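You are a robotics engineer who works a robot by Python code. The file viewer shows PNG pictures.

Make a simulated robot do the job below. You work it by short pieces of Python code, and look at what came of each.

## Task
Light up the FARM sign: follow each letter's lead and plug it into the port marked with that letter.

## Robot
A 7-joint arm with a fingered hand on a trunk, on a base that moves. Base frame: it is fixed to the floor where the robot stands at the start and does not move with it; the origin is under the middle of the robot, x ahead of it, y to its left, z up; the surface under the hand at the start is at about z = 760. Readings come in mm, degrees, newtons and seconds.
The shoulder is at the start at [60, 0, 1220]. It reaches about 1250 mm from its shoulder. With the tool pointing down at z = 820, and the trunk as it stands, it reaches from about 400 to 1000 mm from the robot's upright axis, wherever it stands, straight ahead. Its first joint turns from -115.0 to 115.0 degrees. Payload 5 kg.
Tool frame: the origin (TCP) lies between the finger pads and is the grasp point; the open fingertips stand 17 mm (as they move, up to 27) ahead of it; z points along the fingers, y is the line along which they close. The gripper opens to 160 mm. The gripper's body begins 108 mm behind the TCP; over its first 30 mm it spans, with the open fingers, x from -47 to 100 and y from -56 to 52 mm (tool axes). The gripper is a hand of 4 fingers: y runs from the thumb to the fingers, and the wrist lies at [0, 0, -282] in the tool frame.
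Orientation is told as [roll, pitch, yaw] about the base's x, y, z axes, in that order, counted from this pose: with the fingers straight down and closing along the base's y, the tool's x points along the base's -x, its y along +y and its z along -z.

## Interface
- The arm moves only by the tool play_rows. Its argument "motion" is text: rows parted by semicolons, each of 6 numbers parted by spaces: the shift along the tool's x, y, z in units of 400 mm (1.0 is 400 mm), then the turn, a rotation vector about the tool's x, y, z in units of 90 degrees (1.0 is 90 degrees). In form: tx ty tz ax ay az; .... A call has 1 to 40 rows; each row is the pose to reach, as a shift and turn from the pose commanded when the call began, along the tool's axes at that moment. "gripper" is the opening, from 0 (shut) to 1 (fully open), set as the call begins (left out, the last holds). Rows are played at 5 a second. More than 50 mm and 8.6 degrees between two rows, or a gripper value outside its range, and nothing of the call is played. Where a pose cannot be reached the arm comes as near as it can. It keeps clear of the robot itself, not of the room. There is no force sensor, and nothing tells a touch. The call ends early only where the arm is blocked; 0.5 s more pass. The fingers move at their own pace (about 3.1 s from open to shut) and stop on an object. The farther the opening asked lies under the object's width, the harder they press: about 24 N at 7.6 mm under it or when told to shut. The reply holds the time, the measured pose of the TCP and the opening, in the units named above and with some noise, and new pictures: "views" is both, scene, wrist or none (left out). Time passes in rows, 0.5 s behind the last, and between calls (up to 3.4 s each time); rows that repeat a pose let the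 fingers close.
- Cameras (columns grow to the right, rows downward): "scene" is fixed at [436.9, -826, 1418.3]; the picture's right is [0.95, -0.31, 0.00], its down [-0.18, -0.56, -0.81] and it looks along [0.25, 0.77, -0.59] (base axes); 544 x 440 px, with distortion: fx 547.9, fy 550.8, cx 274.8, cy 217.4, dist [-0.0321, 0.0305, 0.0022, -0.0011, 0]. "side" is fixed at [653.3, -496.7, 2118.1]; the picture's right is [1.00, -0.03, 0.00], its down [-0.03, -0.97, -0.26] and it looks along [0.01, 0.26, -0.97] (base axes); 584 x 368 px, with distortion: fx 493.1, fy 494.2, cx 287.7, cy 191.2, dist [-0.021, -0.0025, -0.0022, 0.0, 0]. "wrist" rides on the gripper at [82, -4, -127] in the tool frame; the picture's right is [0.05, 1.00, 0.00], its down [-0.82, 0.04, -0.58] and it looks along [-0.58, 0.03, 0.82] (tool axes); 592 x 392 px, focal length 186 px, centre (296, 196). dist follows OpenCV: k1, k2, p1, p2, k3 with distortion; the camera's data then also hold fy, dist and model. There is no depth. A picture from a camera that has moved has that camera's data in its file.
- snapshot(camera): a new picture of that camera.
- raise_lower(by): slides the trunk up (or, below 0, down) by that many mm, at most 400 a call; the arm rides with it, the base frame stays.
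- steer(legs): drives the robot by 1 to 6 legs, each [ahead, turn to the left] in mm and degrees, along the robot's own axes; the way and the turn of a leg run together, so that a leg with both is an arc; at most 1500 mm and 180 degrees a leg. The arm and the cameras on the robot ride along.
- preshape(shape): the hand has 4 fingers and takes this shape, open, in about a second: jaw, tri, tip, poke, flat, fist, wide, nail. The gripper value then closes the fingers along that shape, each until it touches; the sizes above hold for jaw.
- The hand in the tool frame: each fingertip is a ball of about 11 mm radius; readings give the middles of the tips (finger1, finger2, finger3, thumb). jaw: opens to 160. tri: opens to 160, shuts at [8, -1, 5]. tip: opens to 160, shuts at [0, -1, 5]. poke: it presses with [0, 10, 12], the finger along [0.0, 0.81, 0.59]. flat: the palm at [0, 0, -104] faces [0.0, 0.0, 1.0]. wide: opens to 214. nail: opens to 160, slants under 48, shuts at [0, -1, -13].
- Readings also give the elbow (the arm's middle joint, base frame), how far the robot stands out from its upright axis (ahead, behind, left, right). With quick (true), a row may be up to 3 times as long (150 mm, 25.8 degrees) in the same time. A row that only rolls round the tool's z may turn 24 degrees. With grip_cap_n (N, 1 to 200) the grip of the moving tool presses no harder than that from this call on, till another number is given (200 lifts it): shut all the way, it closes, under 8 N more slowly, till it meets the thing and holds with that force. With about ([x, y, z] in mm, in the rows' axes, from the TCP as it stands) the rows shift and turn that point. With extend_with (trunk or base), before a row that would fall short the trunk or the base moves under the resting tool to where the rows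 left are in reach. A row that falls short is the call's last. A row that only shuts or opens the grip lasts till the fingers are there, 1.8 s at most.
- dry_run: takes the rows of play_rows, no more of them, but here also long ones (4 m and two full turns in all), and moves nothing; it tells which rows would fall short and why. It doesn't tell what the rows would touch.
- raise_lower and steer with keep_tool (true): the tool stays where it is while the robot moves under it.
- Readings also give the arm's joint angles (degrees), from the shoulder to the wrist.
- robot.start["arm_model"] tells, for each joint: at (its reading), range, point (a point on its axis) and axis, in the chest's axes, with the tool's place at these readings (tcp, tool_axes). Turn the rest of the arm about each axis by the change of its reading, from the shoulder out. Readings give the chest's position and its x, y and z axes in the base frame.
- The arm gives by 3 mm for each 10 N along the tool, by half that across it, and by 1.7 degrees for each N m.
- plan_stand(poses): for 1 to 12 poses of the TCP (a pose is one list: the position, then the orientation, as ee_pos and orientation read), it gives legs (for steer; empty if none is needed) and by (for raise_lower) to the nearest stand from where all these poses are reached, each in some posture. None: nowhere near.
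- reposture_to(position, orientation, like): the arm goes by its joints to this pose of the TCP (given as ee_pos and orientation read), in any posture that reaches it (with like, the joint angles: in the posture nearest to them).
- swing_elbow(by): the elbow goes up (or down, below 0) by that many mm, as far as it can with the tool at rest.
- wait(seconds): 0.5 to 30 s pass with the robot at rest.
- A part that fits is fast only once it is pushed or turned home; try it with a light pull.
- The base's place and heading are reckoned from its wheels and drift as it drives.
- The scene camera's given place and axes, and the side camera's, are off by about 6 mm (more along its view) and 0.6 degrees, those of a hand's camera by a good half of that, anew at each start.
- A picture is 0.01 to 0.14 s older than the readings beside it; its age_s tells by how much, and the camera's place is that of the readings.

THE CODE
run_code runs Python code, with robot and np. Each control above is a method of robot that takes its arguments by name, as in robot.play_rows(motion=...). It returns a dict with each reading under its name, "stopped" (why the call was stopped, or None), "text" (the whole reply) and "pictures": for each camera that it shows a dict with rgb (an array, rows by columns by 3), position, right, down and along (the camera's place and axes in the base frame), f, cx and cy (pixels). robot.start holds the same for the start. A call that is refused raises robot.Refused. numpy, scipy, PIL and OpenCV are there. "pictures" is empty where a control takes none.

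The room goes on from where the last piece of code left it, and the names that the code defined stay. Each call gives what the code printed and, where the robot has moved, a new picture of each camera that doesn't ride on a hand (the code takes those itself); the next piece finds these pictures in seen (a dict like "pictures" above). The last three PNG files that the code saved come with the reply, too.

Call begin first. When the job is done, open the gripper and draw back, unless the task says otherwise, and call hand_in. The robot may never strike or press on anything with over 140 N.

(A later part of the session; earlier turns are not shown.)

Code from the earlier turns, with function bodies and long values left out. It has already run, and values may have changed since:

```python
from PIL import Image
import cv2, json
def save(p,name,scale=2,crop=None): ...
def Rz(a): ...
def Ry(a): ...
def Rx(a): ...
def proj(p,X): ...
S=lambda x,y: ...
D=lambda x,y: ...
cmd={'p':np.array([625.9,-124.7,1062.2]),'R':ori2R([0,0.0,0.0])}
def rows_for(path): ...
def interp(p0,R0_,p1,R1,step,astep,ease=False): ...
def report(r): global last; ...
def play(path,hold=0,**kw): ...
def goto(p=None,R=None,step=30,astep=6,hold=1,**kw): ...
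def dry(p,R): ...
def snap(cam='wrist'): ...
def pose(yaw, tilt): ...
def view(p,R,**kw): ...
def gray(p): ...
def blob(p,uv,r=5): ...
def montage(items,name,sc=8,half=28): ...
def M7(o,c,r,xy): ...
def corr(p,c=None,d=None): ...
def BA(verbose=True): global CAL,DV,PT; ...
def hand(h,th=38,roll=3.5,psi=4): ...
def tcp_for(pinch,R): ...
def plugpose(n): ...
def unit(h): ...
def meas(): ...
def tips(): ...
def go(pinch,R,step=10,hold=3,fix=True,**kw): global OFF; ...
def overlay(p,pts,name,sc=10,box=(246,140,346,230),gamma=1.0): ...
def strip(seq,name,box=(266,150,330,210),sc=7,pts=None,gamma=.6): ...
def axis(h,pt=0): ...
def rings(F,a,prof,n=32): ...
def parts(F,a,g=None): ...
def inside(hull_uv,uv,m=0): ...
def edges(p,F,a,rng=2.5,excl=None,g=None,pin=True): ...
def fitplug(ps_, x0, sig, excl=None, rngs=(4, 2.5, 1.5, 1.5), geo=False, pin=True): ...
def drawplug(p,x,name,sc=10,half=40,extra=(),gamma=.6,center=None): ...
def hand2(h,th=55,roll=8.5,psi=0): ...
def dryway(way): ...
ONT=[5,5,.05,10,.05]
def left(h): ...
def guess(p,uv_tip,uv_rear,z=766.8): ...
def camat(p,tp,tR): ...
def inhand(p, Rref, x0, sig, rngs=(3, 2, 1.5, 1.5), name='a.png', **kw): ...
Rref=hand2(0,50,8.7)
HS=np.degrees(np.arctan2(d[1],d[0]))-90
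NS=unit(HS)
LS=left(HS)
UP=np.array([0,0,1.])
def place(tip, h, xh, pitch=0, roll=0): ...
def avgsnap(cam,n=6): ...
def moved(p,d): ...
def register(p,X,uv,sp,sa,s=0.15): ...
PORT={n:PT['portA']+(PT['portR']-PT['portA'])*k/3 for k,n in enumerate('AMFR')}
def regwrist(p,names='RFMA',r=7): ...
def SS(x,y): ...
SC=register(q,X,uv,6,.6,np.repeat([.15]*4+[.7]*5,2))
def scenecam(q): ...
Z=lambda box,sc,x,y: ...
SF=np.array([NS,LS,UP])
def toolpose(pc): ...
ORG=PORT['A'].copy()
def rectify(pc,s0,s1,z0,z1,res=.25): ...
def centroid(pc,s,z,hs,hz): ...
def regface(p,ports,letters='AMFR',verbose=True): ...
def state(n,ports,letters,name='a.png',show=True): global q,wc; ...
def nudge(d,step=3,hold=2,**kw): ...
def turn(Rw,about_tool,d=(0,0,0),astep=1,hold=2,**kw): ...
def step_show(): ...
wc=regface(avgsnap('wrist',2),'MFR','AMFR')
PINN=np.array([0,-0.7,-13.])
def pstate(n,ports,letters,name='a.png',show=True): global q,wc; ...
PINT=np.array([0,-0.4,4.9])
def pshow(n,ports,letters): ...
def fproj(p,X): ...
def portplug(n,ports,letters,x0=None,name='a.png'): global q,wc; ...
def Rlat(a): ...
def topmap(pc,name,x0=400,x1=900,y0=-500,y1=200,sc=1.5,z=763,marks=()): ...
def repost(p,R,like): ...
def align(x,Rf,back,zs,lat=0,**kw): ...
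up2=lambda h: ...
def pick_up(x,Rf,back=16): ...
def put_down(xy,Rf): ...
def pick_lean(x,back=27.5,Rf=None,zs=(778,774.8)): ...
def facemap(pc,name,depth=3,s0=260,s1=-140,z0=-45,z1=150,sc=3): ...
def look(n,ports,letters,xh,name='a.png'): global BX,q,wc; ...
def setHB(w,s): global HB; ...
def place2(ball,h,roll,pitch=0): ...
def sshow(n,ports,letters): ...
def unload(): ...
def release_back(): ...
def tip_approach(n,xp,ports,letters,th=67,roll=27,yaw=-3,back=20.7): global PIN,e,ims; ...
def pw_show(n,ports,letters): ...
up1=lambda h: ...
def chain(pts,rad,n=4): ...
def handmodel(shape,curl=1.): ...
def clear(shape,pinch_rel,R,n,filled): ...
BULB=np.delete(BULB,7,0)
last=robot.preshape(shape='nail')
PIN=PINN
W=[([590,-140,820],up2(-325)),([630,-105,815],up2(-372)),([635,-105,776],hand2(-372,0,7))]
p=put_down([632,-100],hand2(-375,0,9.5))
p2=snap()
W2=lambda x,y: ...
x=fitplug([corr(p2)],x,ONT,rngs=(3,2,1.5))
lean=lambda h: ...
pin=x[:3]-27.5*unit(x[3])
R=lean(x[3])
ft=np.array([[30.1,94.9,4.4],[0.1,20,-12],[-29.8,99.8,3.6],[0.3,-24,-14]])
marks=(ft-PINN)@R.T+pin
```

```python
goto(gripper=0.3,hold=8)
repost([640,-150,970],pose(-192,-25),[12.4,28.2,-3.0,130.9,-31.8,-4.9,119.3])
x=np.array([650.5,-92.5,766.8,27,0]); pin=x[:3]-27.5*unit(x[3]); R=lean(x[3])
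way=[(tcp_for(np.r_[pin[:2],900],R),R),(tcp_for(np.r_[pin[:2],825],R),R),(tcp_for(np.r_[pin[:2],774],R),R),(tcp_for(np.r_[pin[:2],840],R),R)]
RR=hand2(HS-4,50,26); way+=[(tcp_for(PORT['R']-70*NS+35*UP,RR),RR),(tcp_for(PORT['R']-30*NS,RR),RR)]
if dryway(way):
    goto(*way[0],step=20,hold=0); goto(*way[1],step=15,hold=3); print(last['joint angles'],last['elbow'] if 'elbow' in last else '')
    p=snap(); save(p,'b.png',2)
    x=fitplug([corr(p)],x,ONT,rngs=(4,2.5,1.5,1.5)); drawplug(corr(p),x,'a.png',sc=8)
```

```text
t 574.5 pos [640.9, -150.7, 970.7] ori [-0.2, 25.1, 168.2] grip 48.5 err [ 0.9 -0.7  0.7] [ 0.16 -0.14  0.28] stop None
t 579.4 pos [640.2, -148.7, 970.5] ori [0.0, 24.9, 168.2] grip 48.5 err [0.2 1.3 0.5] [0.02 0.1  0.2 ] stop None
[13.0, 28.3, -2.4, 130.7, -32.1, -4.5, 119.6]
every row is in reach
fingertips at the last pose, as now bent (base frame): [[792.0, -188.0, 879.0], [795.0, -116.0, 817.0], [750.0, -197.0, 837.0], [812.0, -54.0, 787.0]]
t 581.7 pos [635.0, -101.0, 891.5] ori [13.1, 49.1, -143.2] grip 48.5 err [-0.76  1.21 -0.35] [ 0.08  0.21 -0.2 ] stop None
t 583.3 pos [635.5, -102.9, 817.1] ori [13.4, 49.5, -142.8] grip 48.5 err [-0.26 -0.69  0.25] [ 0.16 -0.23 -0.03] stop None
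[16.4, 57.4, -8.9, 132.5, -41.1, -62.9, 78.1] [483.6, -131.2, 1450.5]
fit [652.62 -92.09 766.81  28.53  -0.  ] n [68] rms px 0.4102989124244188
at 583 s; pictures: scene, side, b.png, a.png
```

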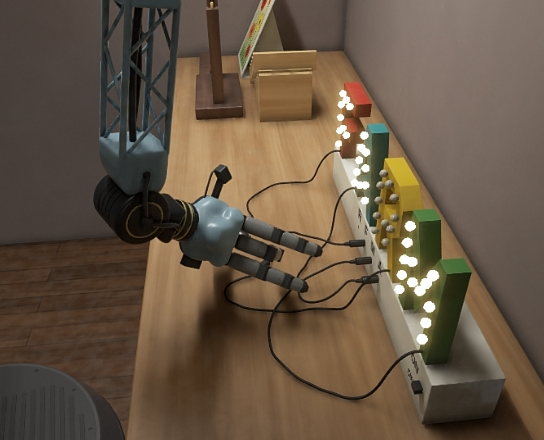

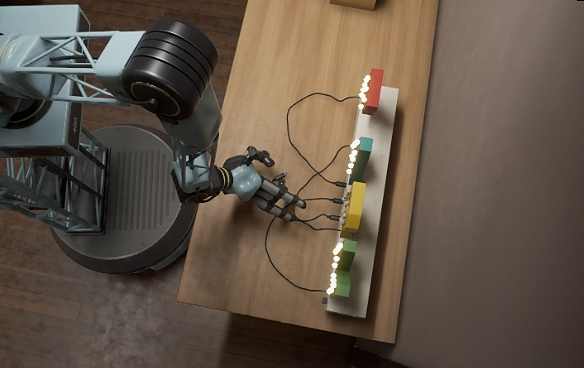

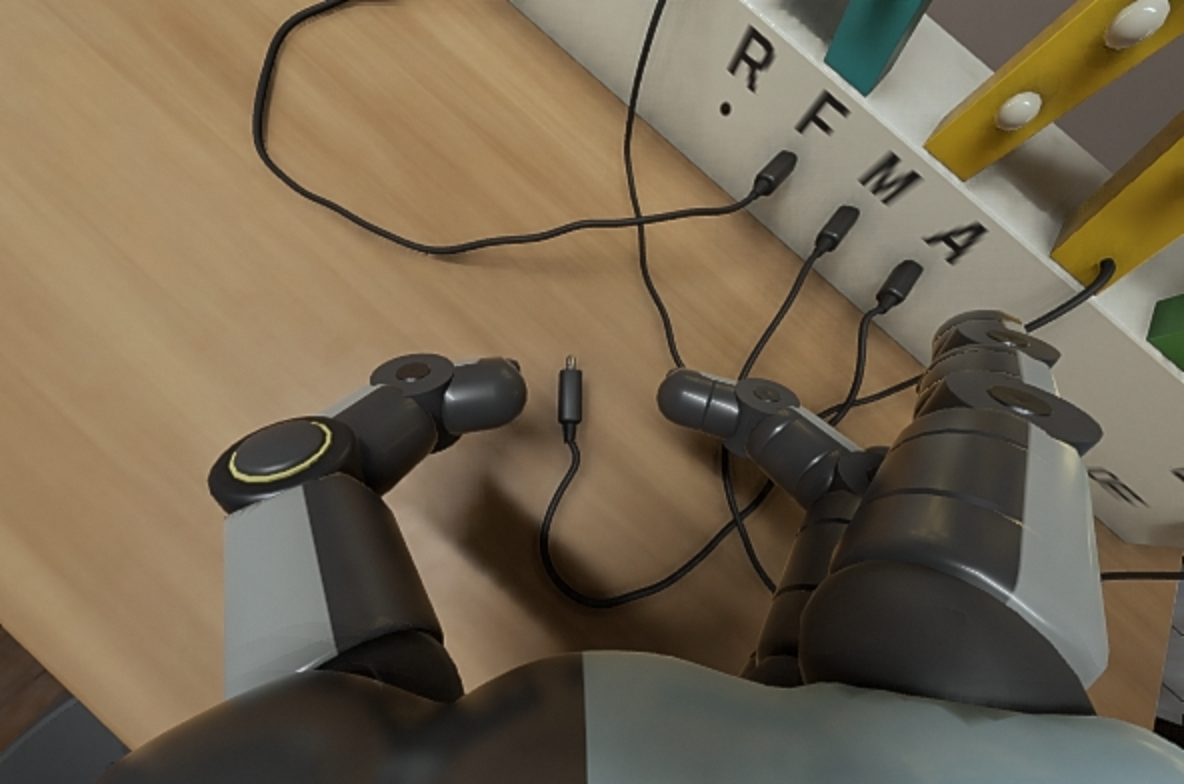

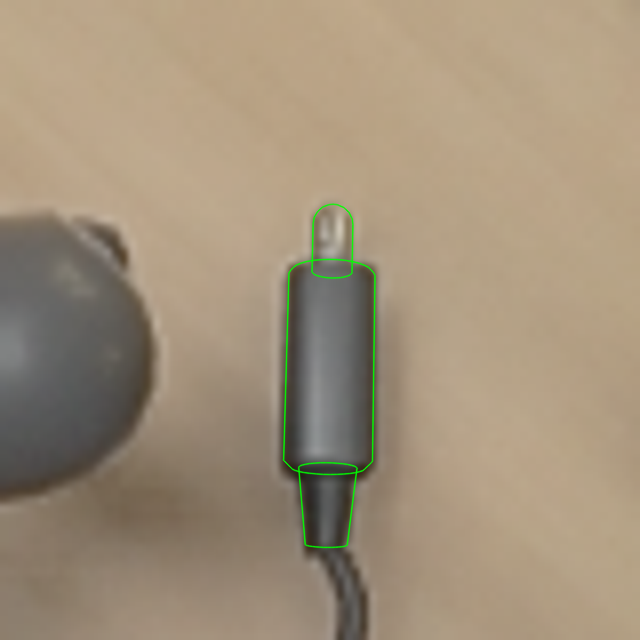

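```python
x=align(x,lean,27.5,(810,788),lat=1.2,gripper=0.135,hold=5)
p=snap(); pc=corr(p); T=tips(); land=T.copy(); land[:,2]=763
q=avgsnap('scene',3)
overlay(q,proj(SC,land),'b.png',sc=6,box=(220,220,400,350),gamma=.8)
overlay(pc,fproj(pc,land),'t.png',sc=4,box=(240,140,480,330),gamma=.8)
```

```text
t 585.1 pos [637.4, -103.2, 801.5] ori [13.5, 49.5, -141.2] grip 21.9 err [-0.17 -2.07 -0.05] [ 0.12 -0.26 -0.03] stop None
  pinch err [-0.17 -2.07 -0.35] OFF [0.  0.  0.3]
fit [652.32 -92.64 766.82  28.95  -0.  ] n [74] rms px 0.31960293338965445
t 586.2 pos [638.7, -102.5, 779.6] ori [13.5, 49.5, -140.6] grip 21.9 err [ 1.37 -0.7   0.05] [ 0.12 -0.26  0.14] stop None
  pinch err [ 1.37 -0.7  -0.25] OFF [0.  0.  0.3]
fit [651.56 -92.35 766.84  29.32  -0.01] n [85] rms px 0.39059395329424085
[[ 703.78 -199.88  829.15]
 [ 640.78 -123.77  790.29]
 [ 673.46 -224.58  783.78]
 [ 617.37  -86.    784.86]]
at 586 s; pictures: scene, side, a.png, b.png, t.png
```

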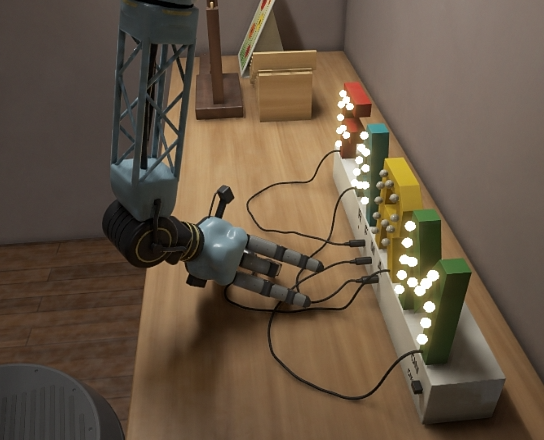

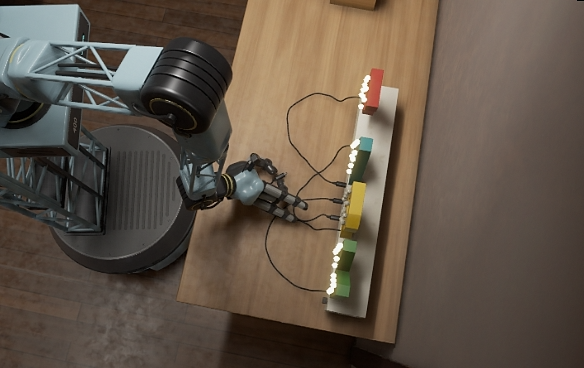

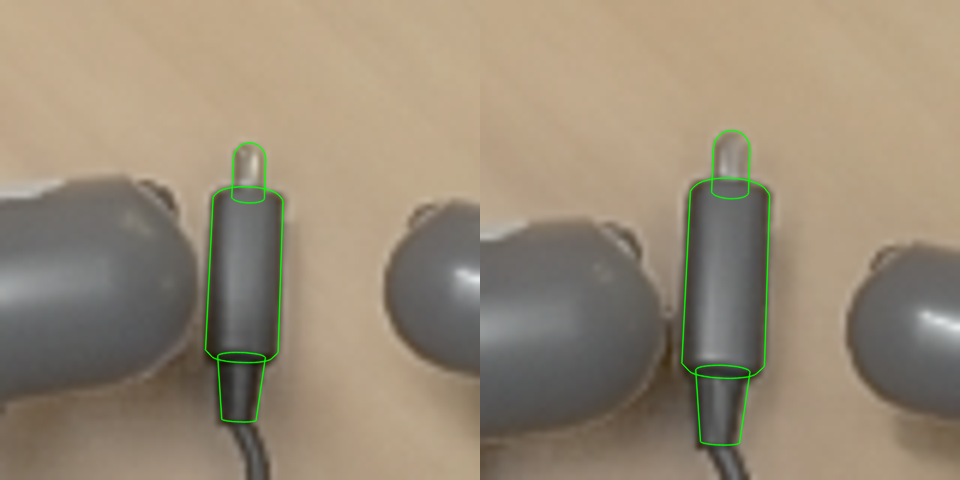

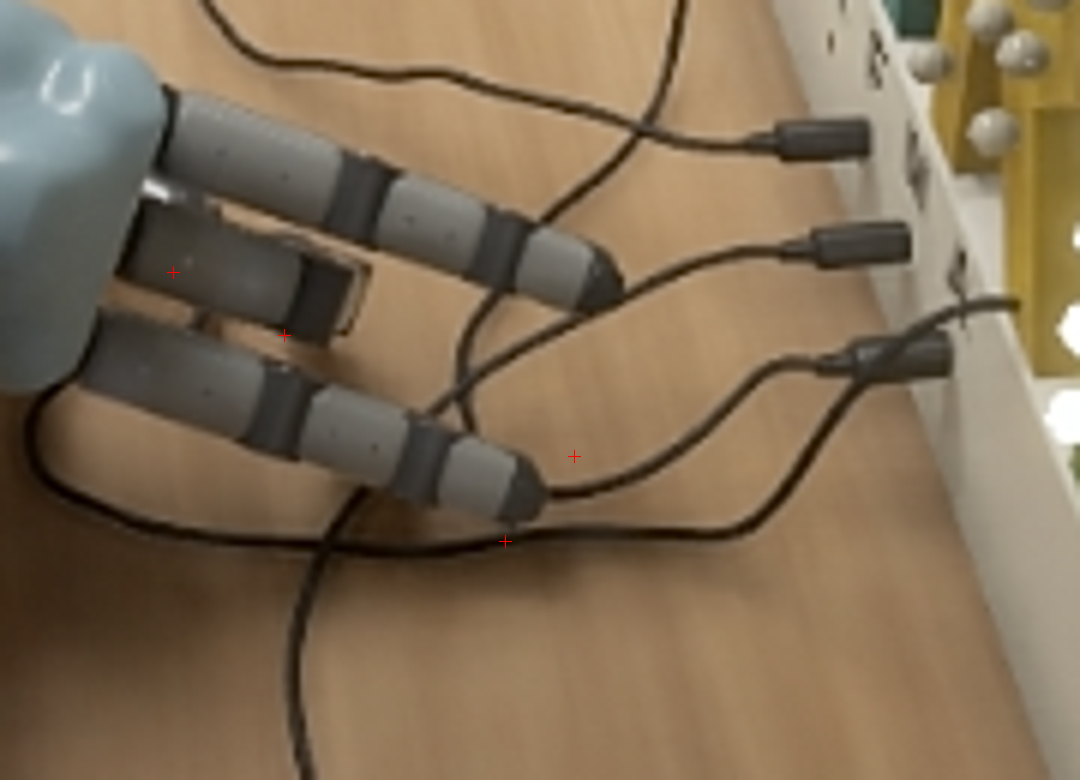

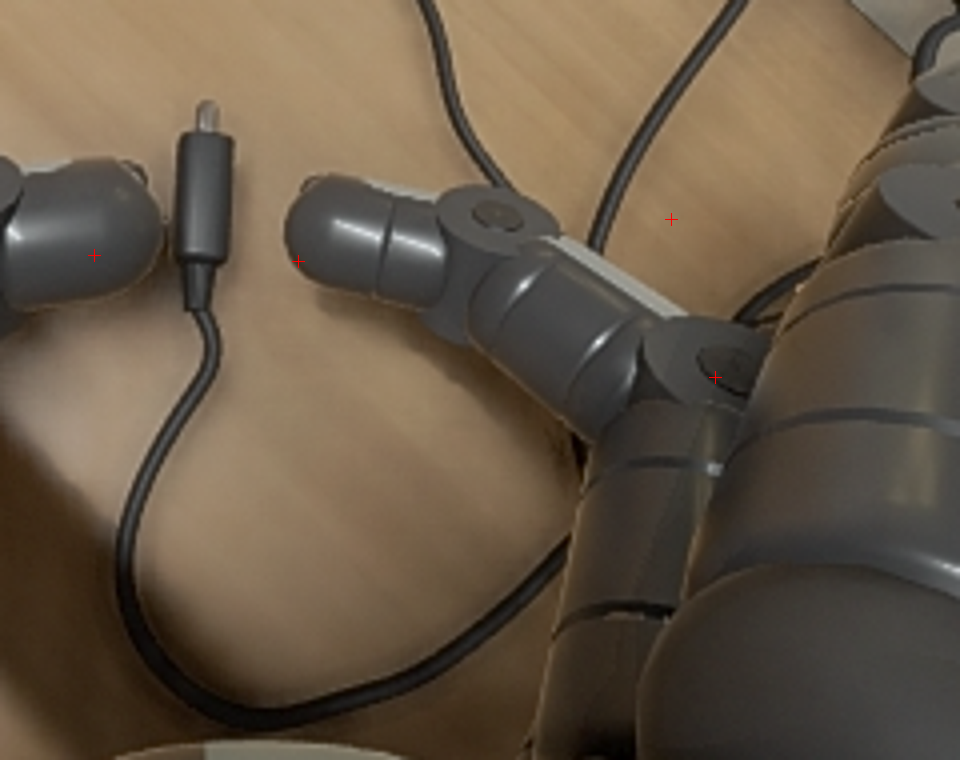

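```python
lean2=lambda h:hand2(h,50,10.2)
x=align(x,lean2,27.5,(786,),lat=1.2,hold=4)
x=pick_lean(x,Rf=lean2)
```

```text
t 587.3 pos [636.3, -102.2, 778.6] ori [15.6, 49.1, -139.0] grip 21.9 err [-0.44 -0.41  1.  ] [ 0.13 -0.11 -0.21] stop None
  pinch err [-0.44 -0.41  0.7 ] OFF [0.  0.  0.3]
fit [651.44 -92.65 766.86  29.37  -0.01] n [84] rms px 0.43080793188630023
[[ 700.88 -198.41  831.01]
 [ 638.27 -123.22  789.79]
 [ 671.02 -224.14  785.91]
 [ 614.92  -85.59  783.27]]
fit [651.44 -92.65 766.89  29.36  -0.02] n [85] rms px 0.42948222109356454
shift [-1.08 -0.02]
t 588.6 pos [635.8, -101.8, 770.3] ori [15.6, 49.1, -139.0] grip 21.9 err [ 0.14 -0.    0.7 ] [ 0.13 -0.11 -0.25] stop None
[822.71 781.49 777.61 774.97]
t 589.5 pos [636.2, -100.3, 768.0] ori [14.7, 49.2, -139.5] grip 21.6 err [0.54 1.5  1.6 ] [ 0.64  0.2  -0.07] stop None
[819.2  778.99 774.03 771.95]
t 591.7 pos [636.0, -102.2, 768.8] ori [16.7, 48.7, -138.1] grip 1.2 err [ 0.34 -0.4   2.4 ] [-0.68 -0.29 -0.17] stop None
t 592.6 pos [635.1, -102.3, 770.9] ori [16.3, 48.8, -138.2] grip 1.0 err [-0.56 -0.5   0.  ] [-0.41 -0.19  0.03] stop None
t 594.3 pos [636.0, -101.4, 788.8] ori [15.4, 49.0, -138.7] grip 1.5 err [ 0.34  0.4  -1.1 ] [0.16 0.05 0.2 ] stop None
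[[30.0, 95.8, 4.2], [-0.3, 11.0, -11.2], [-30.1, 103.6, 0.7], [0.3, -17.4, -12.7]]
at 594 s; pictures: scene, side, a.png, t.png
```

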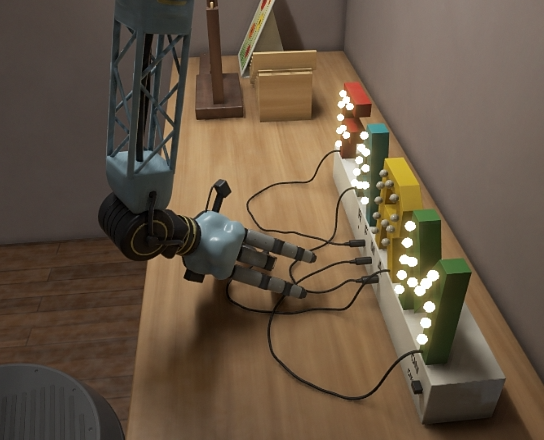

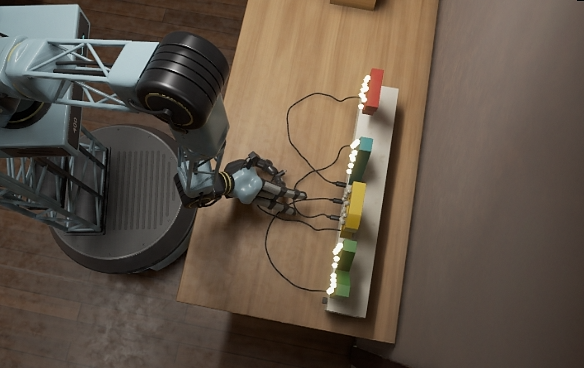

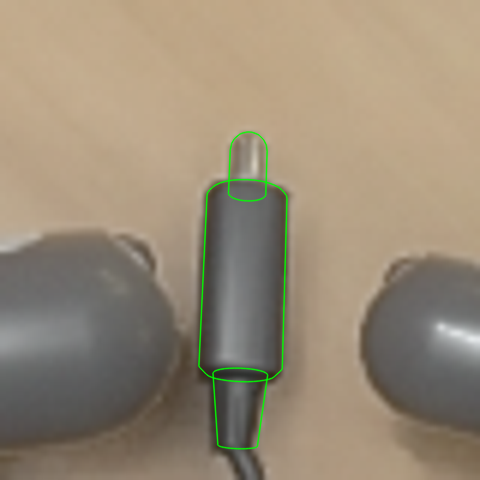

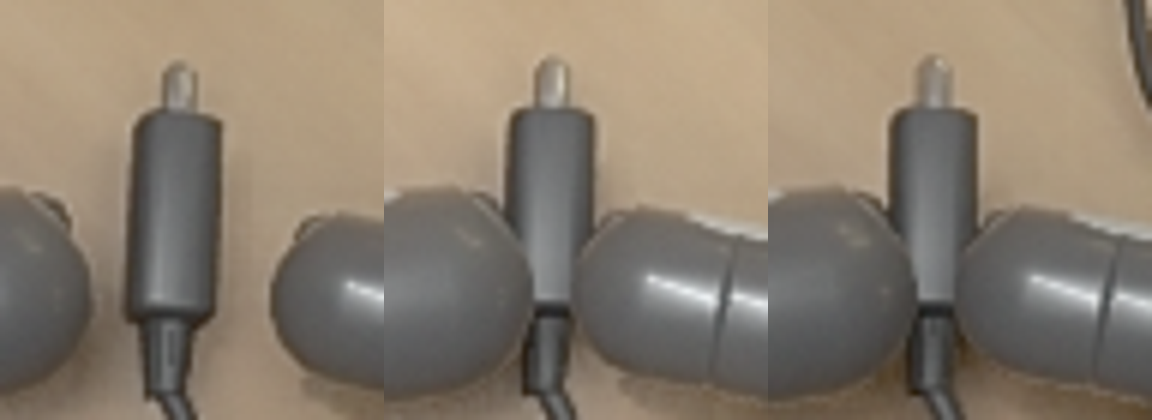

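```python
print(np.abs(Rref-hand2(0,50,8.7)).max())
goto(gripper=0,grip_cap_n=12,hold=2)
pn=cmd['p']+cmd['R']@PIN; pn[2]=838
go(pn,cmd['R'],step=8,fix=False,hold=3)
xh,im=inhand(snap(),Rref,[28,-.5,-9,2,0],[4,4,.05,5,.05],pin=False,rngs=(4,2.5,1.5,1.5)); print(xh,last['fingertips'])
HB=xh[:3]+6.8*axis(*xh[3:])
for roll in (10,14,17.5,21):
  for yaw in (-4,0):
    p_,R_=place2(PORT['R']+2*NS,HS+yaw,roll)
    print(roll,yaw,clear('nail',SF@(p_-PORT['R']),R_,'R','FMA'))
for th,roll,yaw in ((67,27,-3),(67,22,-3),(72,27,-3),(67,30,-3),(72,22,-3),(67,27,0),(62,27,-3)):
    print('tip',th,roll,yaw,clear('tip',np.array([-19.3,0,0]),hand2(HS+yaw,th,roll),'R','FMA'))
save(snap(),'b.png',2)
```

```text
0.0
t 595.1 pos [636.0, -101.3, 788.8] ori [15.4, 49.0, -138.7] grip 1.5 err [ 0.34  0.5  -1.1 ] [0.16 0.05 0.2 ] stop None
t 596.8 pos [636.6, -101.9, 830.0] ori [15.4, 49.0, -138.7] grip 1.4 err [ 0.94 -0.1   0.4 ] [0.16 0.05 0.2 ] stop None
  pinch err [ 0.94 -0.1   0.1 ] OFF [0.  0.  0.3]
fit [28.36  0.39 -8.99  2.51 -0.  ] n [38] rms px 0.3774582820757511
[28.36  0.39 -8.99  2.51 -0.  ] [[29.8, 97.7, 2.9], [-0.3, 11.0, -11.2], [-30.8, 108.2, -1.1], [0.3, -17.4, -12.7]]
10 -4 {'bulb': (5.2, 'f1'), 'table': (26.4, 'th'), 'face': (1.3, 'f1'), 'plugF': (15.8, 'f2'), 'plugM': (-6.5, 'f3'), 'plugA': (28.6, 'f3')}
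10 0 {'bulb': (0.2, 'f1'), 'table': (26.4, 'th'), 'face': (-4.0, 'f1'), 'plugF': (13.4, 'f2'), 'plugM': (-7.4, 'f3'), 'plugA': (24.1, 'f3')}
14 -4 {'bulb': (4.9, 'f1'), 'table': (23.2, 'th'), 'face': (1.6, 'f1'), 'plugF': (18.3, 'f2'), 'plugM': (0.2, 'f3'), 'plugA': (33.5, 'f3')}
14 0 {'bulb': (0.0, 'f1'), 'table': (23.2, 'th'), 'face': (-4.0, 'f1'), 'plugF': (16.0, 'f2'), 'plugM': (-0.8, 'f3'), 'plugA': (29.3, 'f3')}
17.5 -4 {'bulb': (7.0, 'f1'), 'table': (20.4, 'th'), 'face': (1.4, 'f1'), 'plugF': (20.6, 'f2'), 'plugM': (6.2, 'f3'), 'plugA': (38.7, 'f3')}
17.5 0 {'bulb': (2.6, 'f1'), 'table': (20.4, 'th'), 'face': (-4.0, 'f1'), 'plugF': (18.2, 'f2'), 'plugM': (5.1, 'f3'), 'plugA': (34.7, 'f3')}
21 -4 {'bulb': (10.9, 'f1'), 'table': (17.6, 'th'), 'face': (1.1, 'f1'), 'plugF': (22.8, 'f2'), 'plugM': (12.0, 'f3'), 'plugA': (44.3, 'f3')}
21 0 {'bulb': (7.2, 'f1'), 'table': (17.6, 'th'), 'face': (-4.0, 'f1'), 'plugF': (20.4, 'f2'), 'plugM': (11.0, 'f3'), 'plugA': (39.8, 'f3')}
tip 67 27 -3 {'bulb': (11.6, 'f1'), 'table': (19.1, 'th'), 'face': (3.1, 'f1'), 'plugF': (12.8, 'f2'), 'plugM': (2.8, 'f3'), 'plugA': (32.2, 'f3')}
tip 67 22 -3 {'bulb': (7.1, 'f1'), 'table': (21.7, 'th'), 'face': (3.4, 'f1'), 'plugF': (10.6, 'f2'), 'plugM': (-4.4, 'f3'), 'plugA': (24.3, 'f3')}
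tip 72 27 -3 {'bulb': (13.5, 'f1'), 'table': (14.8, 'th'), 'face': (5.6, 'f1'), 'plugF': (12.1, 'f2'), 'plugM': (1.1, 'f3'), 'plugA': (29.9, 'f3')}
tip 67 30 -3 {'bulb': (15.6, 'f1'), 'table': (16.0, 'th'), 'face': (2.9, 'f1'), 'plugF': (14.3, 'f2'), 'plugM': (7.4, 'f3'), 'plugA': (36.7, 'f3')}
tip 72 22 -3 {'bulb': (9.2, 'f1'), 'table': (19.8, 'th'), 'face': (5.9, 'f1'), 'plugF': (9.9, 'f2'), 'plugM': (-6.3, 'f3'), 'plugA': (21.5, 'f3')}
tip 67 27 0 {'bulb': (9.2, 'f1'), 'table': (19.1, 'th'), 'face': (-0.6, 'f1'), 'plugF': (12.2, 'f2'), 'plugM': (1.1, 'f3'), 'plugA': (29.5, 'f3')}
tip 62 27 -3 {'bulb': (9.8, 'f1'), 'table': (20.4, 'th'), 'face': (0.8, 'f1'), 'plugF': (13.6, 'f2'), 'plugM': (4.8, 'f3'), 'plugA': (34.3, 'f3')}
at 597 s; pictures: scene, side, a.png, b.png
```

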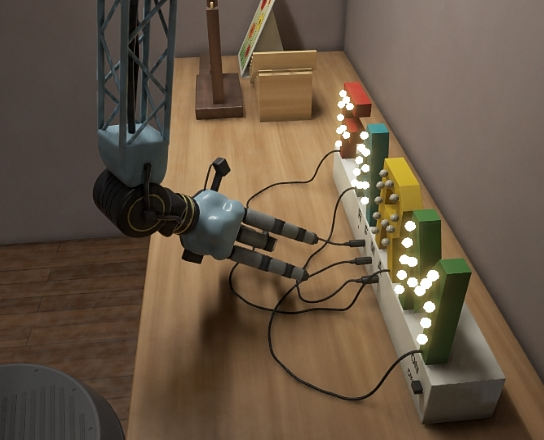

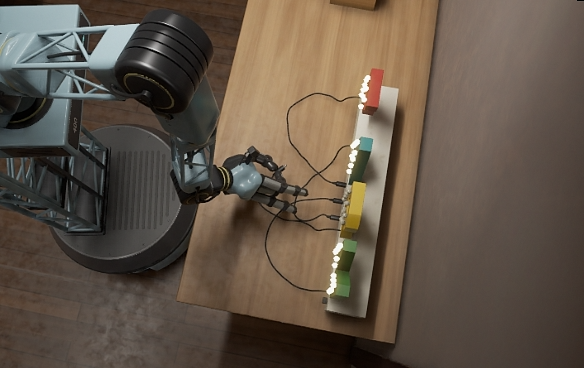

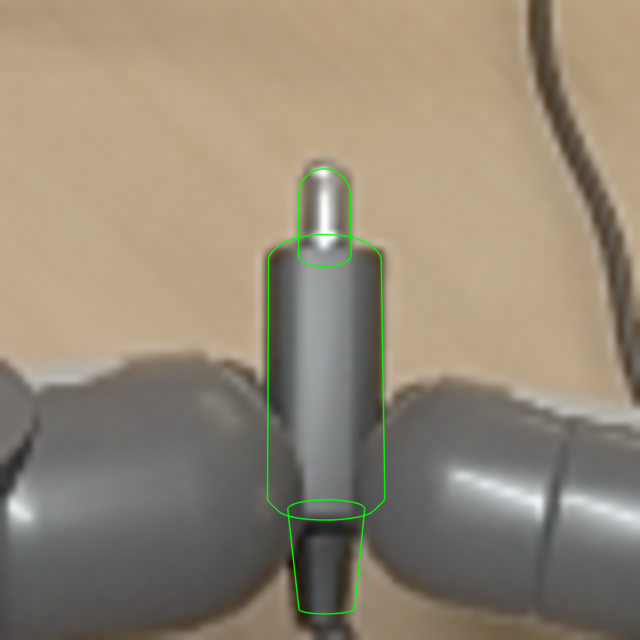

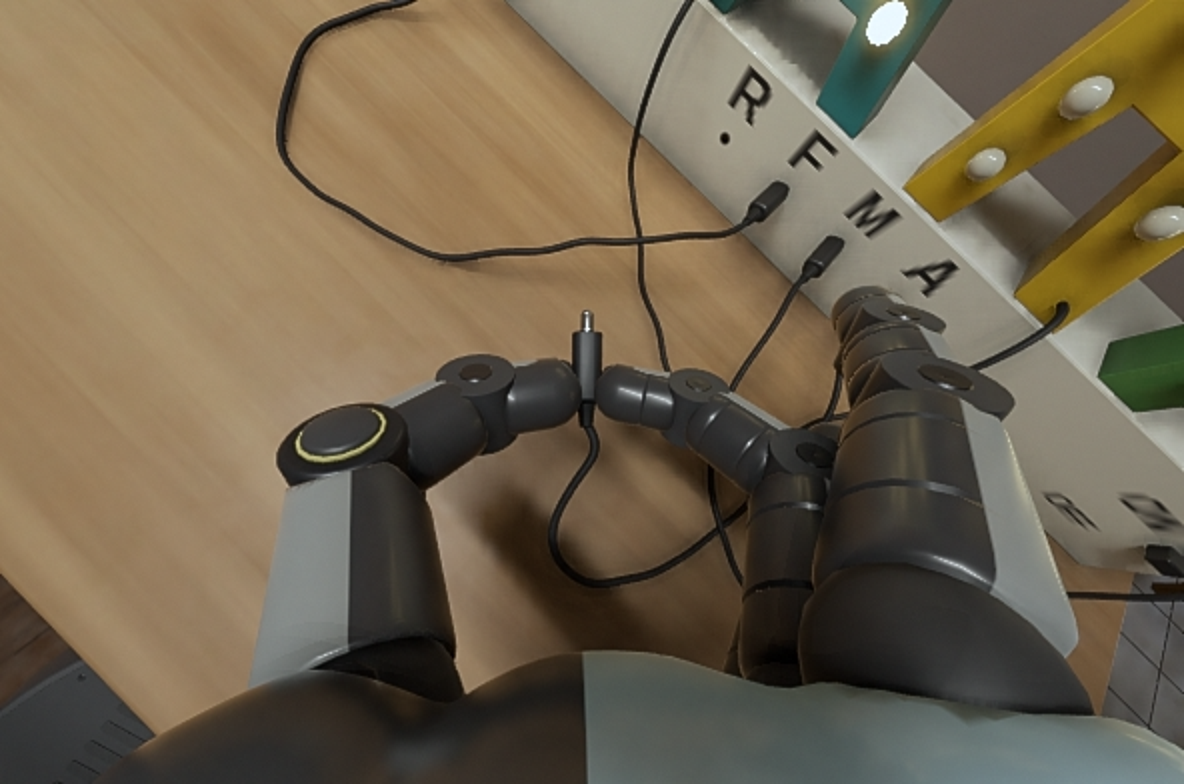

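```python
n='R'
pn0,Rn0=place(PORT[n]-110*NS+42*UP-10*LS,HS+8,xh,roll=0)
pn,Rn=place(PORT[n]-42*NS+34*UP,HS-3,xh,roll=-4)
print(clear('nail',SF@(pn-PORT[n]),Rn,'R','FMA'))
if dryway([(tcp_for(pn0,Rn0),Rn0),(tcp_for(pn,Rn),Rn)]):
    go(pn0,Rn0,step=10,hold=0,fix=False); go(pn,Rn,step=8,fix=False); print(last['joint angles'])
    look(n,'R','MFR',xh); save(snap(),'b.png',2)
```

```text
{'bulb': (38.1, 'f1'), 'table': (45.7, 'f3'), 'face': (47.6, 'f1'), 'plugF': (45.8, 'f3'), 'plugM': (24.3, 'f3'), 'plugA': (46.9, 'f3')}
every row is in reach
fingertips at the last pose, as now bent (base frame): [[757.0, -175.0, 865.0], [753.0, -84.0, 844.0], [711.0, -175.0, 824.0], [760.0, -57.0, 843.0]]
t 598.8 pos [696.4, -77.7, 844.2] ori [13.0, 49.2, -176.8] grip 1.2 err [ 1.39  0.   -0.08] [ 0.25  0.04 -0.15] stop None
  pinch err [ 1.39  0.   -0.38] OFF [0.  0.  0.3]
t 601.3 pos [765.2, -75.5, 834.9] ori [7.5, 49.4, 168.1] grip 1.0 err [ 1.01  1.34 -1.28] [-0.11  0.22 -0.07] stop None
  pinch err [ 1.01  1.34 -1.58] OFF [0.  0.  0.3]
[-0.8, 54.5, -0.6, 121.9, 23.0, -46.4, 82.4]
 reg [-0.74  0.62  0.81 -0.   -0.09 -0.06] maxres px 0.23
pred ball [-43.95   0.71  34.39] scene zoom xy [973.84 290.73]
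at 601 s; pictures: scene, side, a.png, b.png
```

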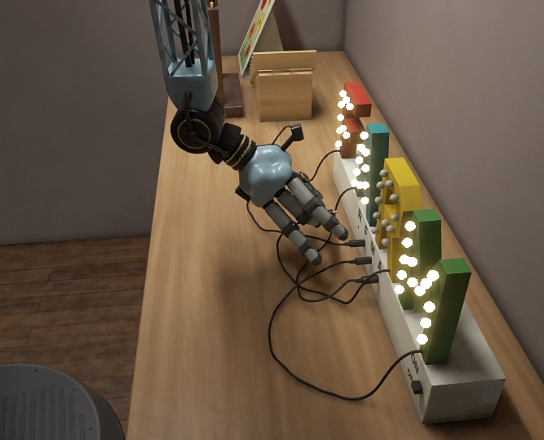

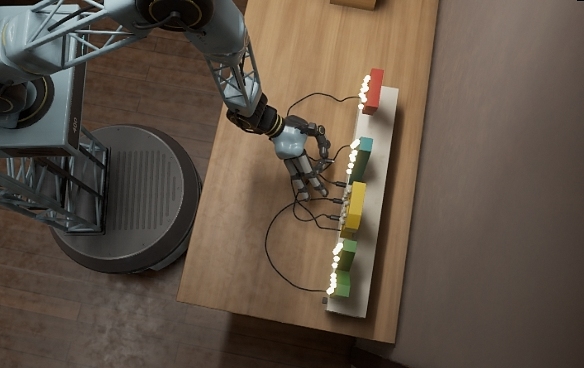

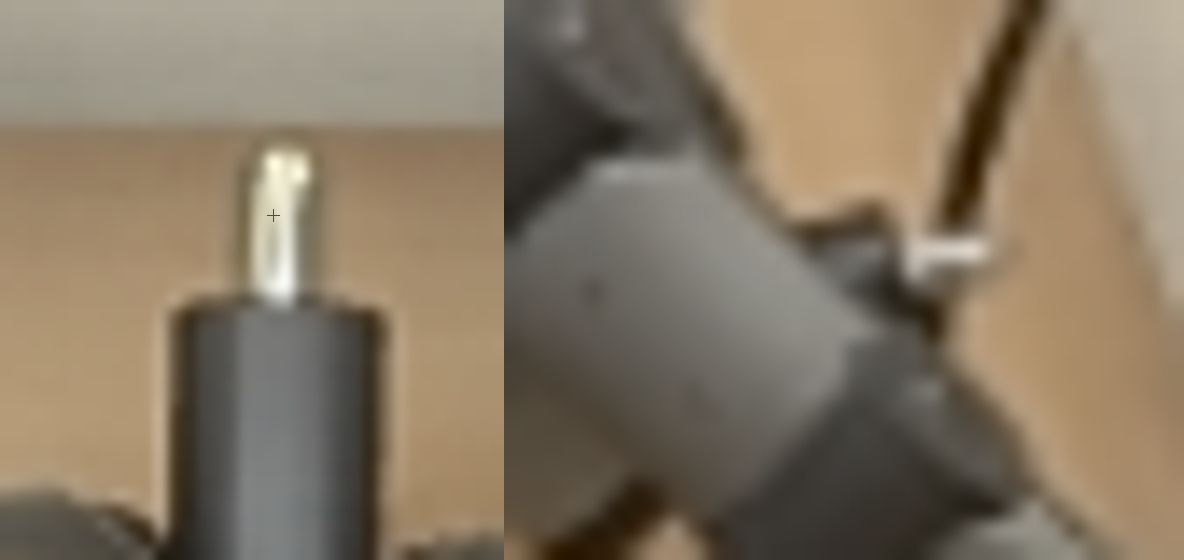

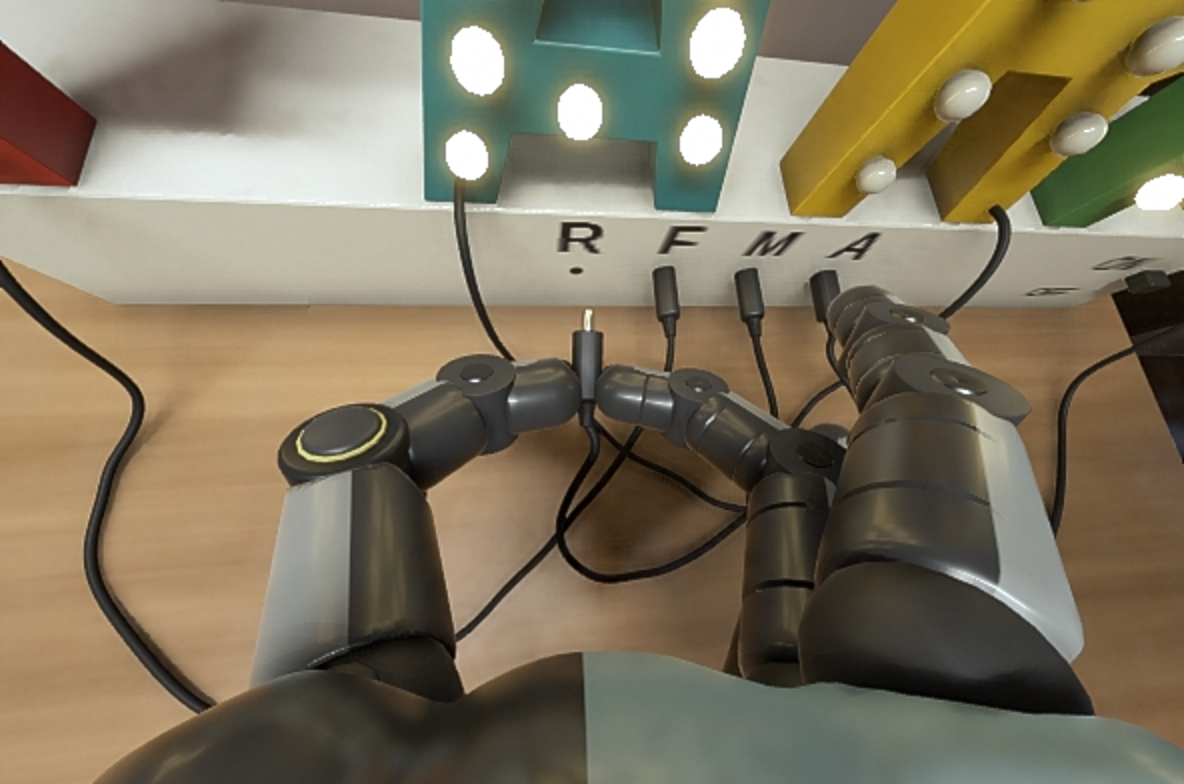

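```python
setHB((281,180),(975,260)); HB1=HB.copy()
pn,Rn=place(PORT[n]-52*NS+42*UP,HS-3,xh,roll=-10)
print(clear('nail',SF@(pn-PORT[n]),Rn,'R','FMA'))
go(pn,Rn,step=5,fix=False); look(n,'R','MFR',xh)
```

```text
HB [35.29  0.86 -5.31] [array([0. , 0.4]), array([ 0.1, -0.1])] model [35.15  0.69 -8.99]
{'bulb': (47.7, 'f1'), 'table': (43.6, 'f3'), 'face': (57.0, 'f1'), 'plugF': (47.6, 'f3'), 'plugM': (29.6, 'f3'), 'plugA': (51.2, 'f3')}
t 602.9 pos [754.6, -75.0, 843.6] ori [-2.5, 49.5, 160.8] grip 0.8 err [ 0.21 -0.18 -0.4 ] [ 0.33 -0.06  0.25] stop None
  pinch err [ 0.21 -0.18 -0.7 ] OFF [0.  0.  0.3]
 reg [ 0.05  0.67  0.3   0.08 -0.04  0.05] maxres px 0.23
pred ball [-53.42   1.27  42.49] scene zoom xy [956.17 302.58]
at 603 s; pictures: scene, side, a.png
```

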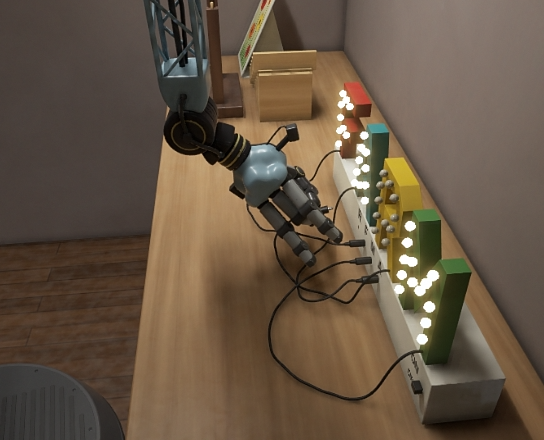

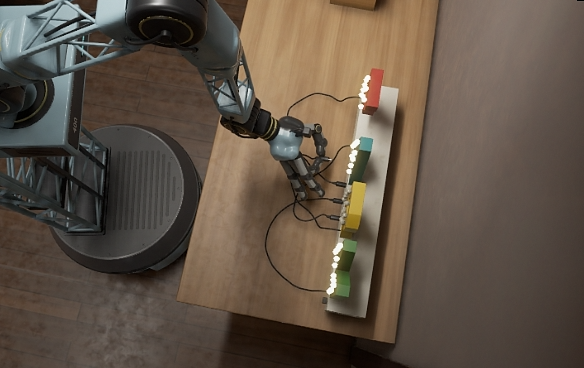

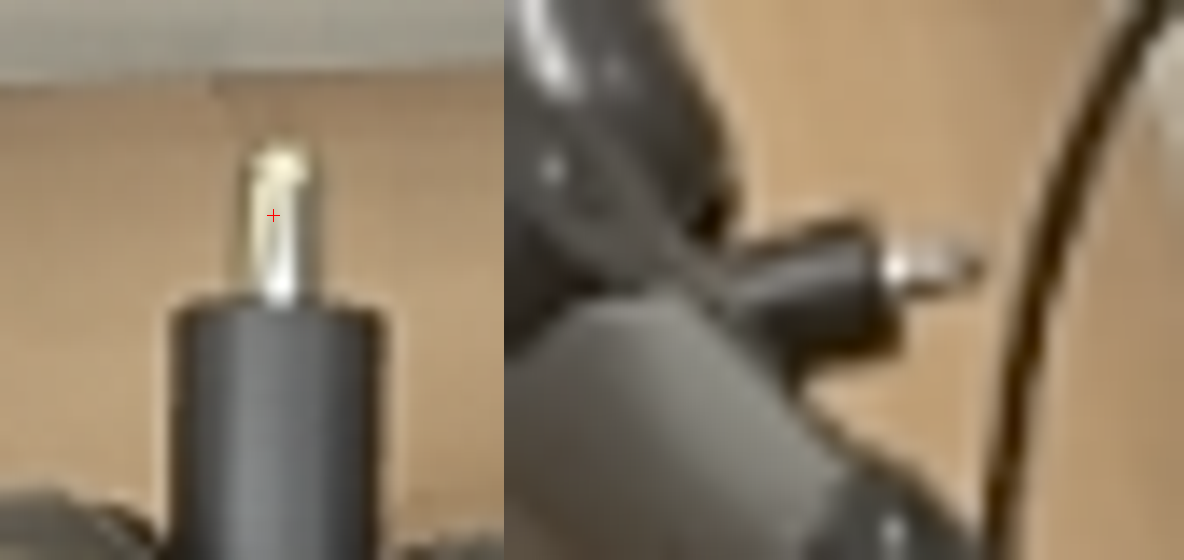

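```python
setHB((281,180),(955,268)); HB2=HB.copy(); HB=(HB1+HB2)/2
tp,tR=toolpose(wc); Q=tR@Rref.T; org=tp+tR@PINN; B=org+Q@HB
ims=[]
for pit in (0,5,10,15):
    a=Q@axis(xh[3],pit); hh=np.degrees(np.arctan2(a[1],a[0])); pp=np.degrees(np.arcsin(a[2]))
    xx=np.r_[B-6.8*a,hh,pp]
    ims.append(np.vstack([drawplug(wc,xx,'a.png',sc=6,half=32),drawplug(q,xx,'a.png',sc=12,half=16)]))
Image.fromarray(np.hstack(ims)).save('a.png')
```

```text
HB [34.96  0.97 -4.58] [array([0. , 0.3]), array([ 0.1, -0.1])] model [35.15  0.69 -8.99]
at 603 s; pictures: a.png
```

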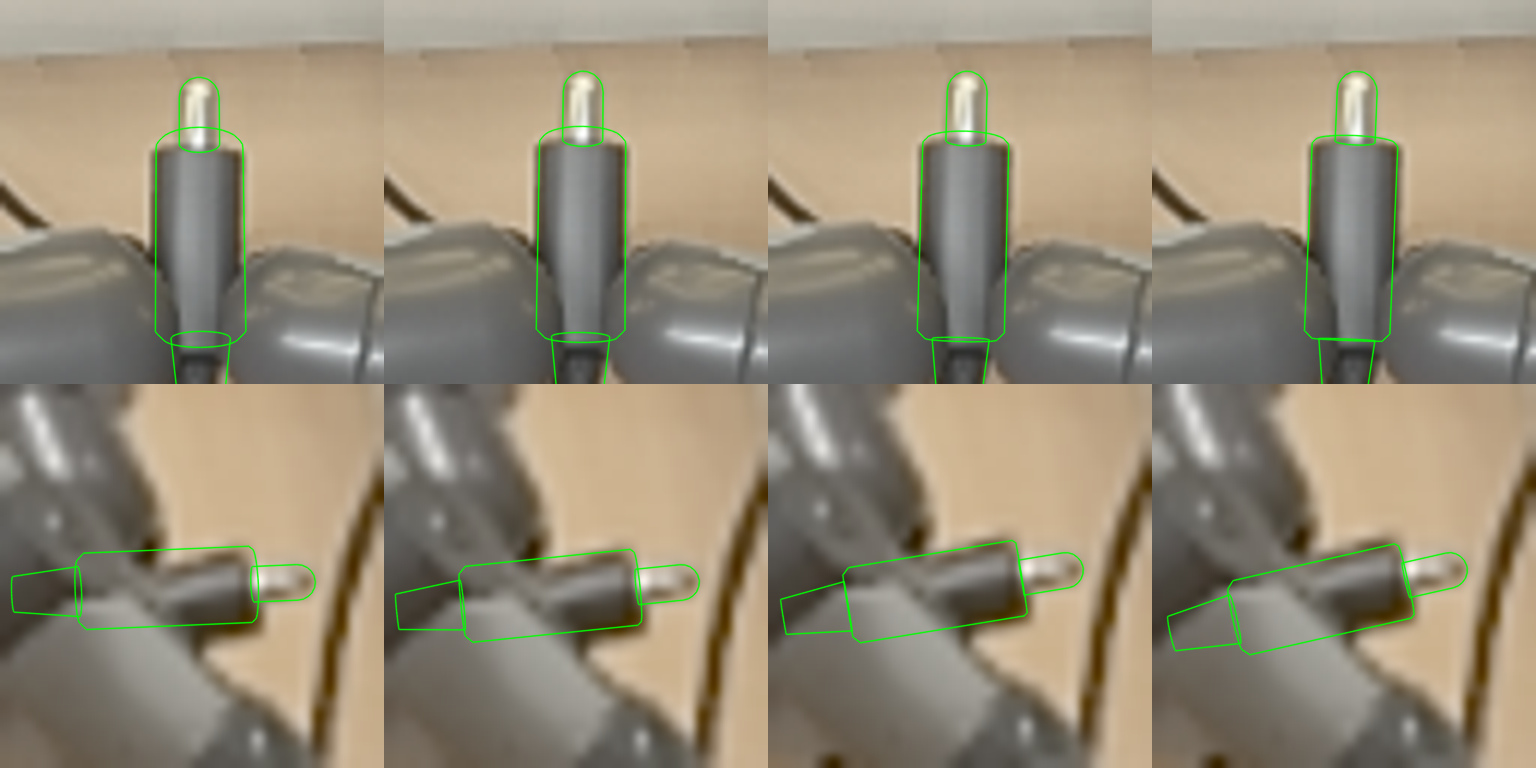

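```python
PH=11
def place3(ball,h,roll,pitch=0):
    Q=Rz(h)@Ry(-pitch)@Rx(-roll)@Ry(PH)@Rz(-xh[3]); return ball-Q@HB,Q@Rref
print(axis(0,11), Ry(PH)@axis(0,11))
for roll in (17.5,21,24):
  for yaw in (-4,-6):
    for pit in (0,3):
      p_,R_=place3(PORT['R']+2*NS,HS+yaw,roll,pit)
      print(roll,yaw,pit,clear('nail',SF@(p_-PORT['R']),R_,'R','FMA'))
print(BULB)
```

```text
[0.98 0.   0.19] [1. 0. 0.]
17.5 -4 0 {'bulb': (2.0, 'f1'), 'table': (23.8, 'th'), 'face': (-4.5, 'f1'), 'plugF': (22.4, 'f2'), 'plugM': (11.3, 'f3'), 'plugA': (43.7, 'f3')}
17.5 -4 3 {'bulb': (4.0, 'f1'), 'table': (21.8, 'th'), 'face': (-1.5, 'f1'), 'plugF': (21.4, 'f2'), 'plugM': (9.1, 'f3'), 'plugA': (42.3, 'f3')}
17.5 -6 0 {'bulb': (3.8, 'f1'), 'table': (23.8, 'th'), 'face': (-1.8, 'f1'), 'plugF': (23.5, 'f2'), 'plugM': (12.3, 'f3'), 'plugA': (46.0, 'f3')}
17.5 -6 3 {'bulb': (6.3, 'f1'), 'table': (21.8, 'th'), 'face': (1.2, 'f1'), 'plugF': (22.5, 'f2'), 'plugM': (10.3, 'f3'), 'plugA': (44.7, 'f3')}
21 -4 0 {'bulb': (4.5, 'f1'), 'table': (20.9, 'th'), 'face': (-4.8, 'f1'), 'plugF': (24.6, 'f2'), 'plugM': (17.1, 'f3'), 'plugA': (48.1, 'f3')}
21 -4 3 {'bulb': (7.8, 'f1'), 'table': (18.9, 'th'), 'face': (-1.5, 'f1'), 'plugF': (23.7, 'f2'), 'plugM': (15.0, 'f3'), 'plugA': (47.1, 'f3')}
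21 -6 0 {'bulb': (5.4, 'f1'), 'table': (20.9, 'th'), 'face': (-2.2, 'f1'), 'plugF': (25.7, 'f2'), 'plugM': (18.1, 'f3'), 'plugA': (50.1, 'f3')}
21 -6 3 {'bulb': (8.8, 'f1'), 'table': (18.9, 'th'), 'face': (1.1, 'f1'), 'plugF': (24.9, 'f2'), 'plugM': (16.2, 'f3'), 'plugA': (49.2, 'f3')}
24 -4 0 {'bulb': (1.7, 'f1'), 'table': (18.5, 'th'), 'face': (-5.0, 'f1'), 'plugF': (26.3, 'f2'), 'plugM': (22.1, 'f3'), 'plugA': (52.0, 'f3')}
24 -4 3 {'bulb': (5.4, 'f1'), 'table': (16.5, 'th'), 'face': (-1.6, 'f1'), 'plugF': (25.4, 'f2'), 'plugM': (20.1, 'f3'), 'plugA': (51.0, 'f3')}
24 -6 0 {'bulb': (2.6, 'f1'), 'table': (18.5, 'th'), 'face': (-2.5, 'f1'), 'plugF': (27.4, 'f2'), 'plugM': (23.1, 'f3'), 'plugA': (53.9, 'f3')}
24 -6 3 {'bulb': (6.4, 'f1'), 'table': (16.5, 'th'), 'face': (0.9, 'f1'), 'plugF': (26.6, 'f2'), 'plugM': (21.2, 'f3'), 'plugA': (53.0, 'f3')}
[[ -1.83  36.88  73.74]
 [ -0.36  36.98 103.53]
 [ -0.98  36.82 134.39]
 [ -1.7  -21.36  94.77]
 [ -0.59  -7.65 120.28]
 [ -3.34 111.78  83.33]
 [ -1.13 152.93  88.83]
 [ -1.7  119.65 110.04]]
at 603 s; pictures: none, as the robot has not moved
```

```python
def clear2(shape,pinch_rel,R,n='R'):
    out={}
    boxes={'base':([0,-500,-50],[100,500,43]),'Rleg':([3,20,43],[40,54,200]),'Aleg':([3,96,43],[40,215,200])}
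    for curl in (0,.5,1):
      for nm,c,r in handmodel(shape,curl):
        w=SF@(PORT[n]-ORG)+pinch_rel+SF@R@(c-(PINN if shape=='nail' else PINT))
        d={k:np.linalg.norm(w-np.clip(w,*b))-r for k,b in boxes.items()}; d['bulb']=np.linalg.norm(BULB-w,axis=1).min()-r-7.5
        for k,v in d.items():
            if v<out.get(k,(1e9,))[0]: out[k]=(round(float(v),1),nm,curl)
    return out
for roll in (17.5,21,24):
  for yaw in (-4,-6):
    for pit in (0,3):
      p_,R_=place3(PORT['R']+2*NS,HS+yaw,roll,pit)
      print(roll,yaw,pit,SF@(p_+R_@(np.array([30,95,4.4])-PINN)-ORG),clear2('nail',SF@(p_-PORT['R']),R_))
# picture of the sign face for the legs' real edges
ss=np.arange(230,-60,-1/3); zz=np.arange(150,-20,-1/3); S_,Z_=np.meshgrid(ss,zz)
uv=fproj(wc,ORG+3*NS+S_.ravel()[:,None]*LS+Z_.ravel()[:,None]*UP).astype(np.float32)
im=cv2.remap(np.asarray(wc['rgb']).astype(np.uint8),uv[:,0].reshape(S_.shape),uv[:,1].reshape(S_.shape),cv2.INTER_CUBIC)
for s in range(-40,230,20):
    for z in range(0,150,20):
        c=(int((230-s)*3),int((150-z)*3)); cv2.drawMarker(im,c,(255,0,0),cv2.MARKER_CROSS,5,1)
        if z==20: cv2.putText(im,str(s),c,0,.4,(255,0,0),1,cv2.LINE_AA)
        if s==220: cv2.putText(im,str(z),c,0,.4,(0,0,255),1,cv2.LINE_AA)
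Image.fromarray(im).save('a.png')
```

```text
17.5 -4 0 [-4.12 65.25 58.43] {'base': (4.1, 'f1', 1), 'Rleg': (2.0, 'f1', 1), 'Aleg': (11.1, 'f1', 1), 'bulb': (2.0, 'f1', 0.5)}
17.5 -4 3 [-7.17 65.47 58.32] {'base': (5.0, 'f1', 1), 'Rleg': (4.0, 'f1', 1), 'Aleg': (14.1, 'f1', 1), 'bulb': (4.0, 'f1', 0.5)}
17.5 -6 0 [-6.89 65.52 58.43] {'base': (5.0, 'f1', 1), 'Rleg': (3.8, 'f1', 1), 'Aleg': (12.6, 'f1', 1), 'bulb': (3.8, 'f1', 0.5)}
17.5 -6 3 [-9.93 65.84 58.32] {'base': (6.4, 'f1', 1), 'Rleg': (6.1, 'f1', 1), 'Aleg': (15.5, 'f1', 1), 'bulb': (6.3, 'f1', 0.5)}
21 -4 0 [-3.86 68.96 63.18] {'base': (8.6, 'f1', 1), 'Rleg': (3.1, 'f1', 0.5), 'Aleg': (8.8, 'f1', 1), 'bulb': (4.5, 'f1', 1)}
21 -4 3 [-7.16 69.19 63.07] {'base': (9.4, 'f1', 1), 'Rleg': (6.8, 'f1', 0.5), 'Aleg': (11.5, 'f1', 1), 'bulb': (7.8, 'f1', 0.5)}
21 -6 0 [-6.5  69.21 63.18] {'base': (9.3, 'f1', 1), 'Rleg': (6.0, 'f1', 0.5), 'Aleg': (10.1, 'f1', 1), 'bulb': (5.4, 'f1', 1)}
21 -6 3 [-9.79 69.56 63.07] {'base': (10.4, 'f1', 1), 'Rleg': (8.8, 'f1', 1), 'Aleg': (12.9, 'f1', 1), 'bulb': (8.8, 'f1', 1)}
24 -4 0 [-3.62 72.36 67.07] {'base': (12.4, 'f1', 1), 'Rleg': (5.0, 'f1', 0.5), 'Aleg': (6.3, 'f1', 1), 'bulb': (1.7, 'f1', 1)}
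24 -4 3 [-7.12 72.61 66.95] {'base': (13.1, 'f1', 1), 'Rleg': (8.6, 'f1', 0.5), 'Aleg': (9.4, 'f1', 1), 'bulb': (5.4, 'f1', 1)}
24 -6 0 [-6.14 72.6  67.07] {'base': (12.9, 'f1', 1), 'Rleg': (7.6, 'f1', 0.5), 'Aleg': (7.8, 'f1', 1), 'bulb': (2.6, 'f1', 1)}
24 -6 3 [-9.63 72.97 66.95] {'base': (13.9, 'f1', 1), 'Rleg': (11.3, 'f1', 0.5), 'Aleg': (10.9, 'f1', 1), 'bulb': (6.4, 'f1', 1)}
at 603 s; pictures: a.png
```

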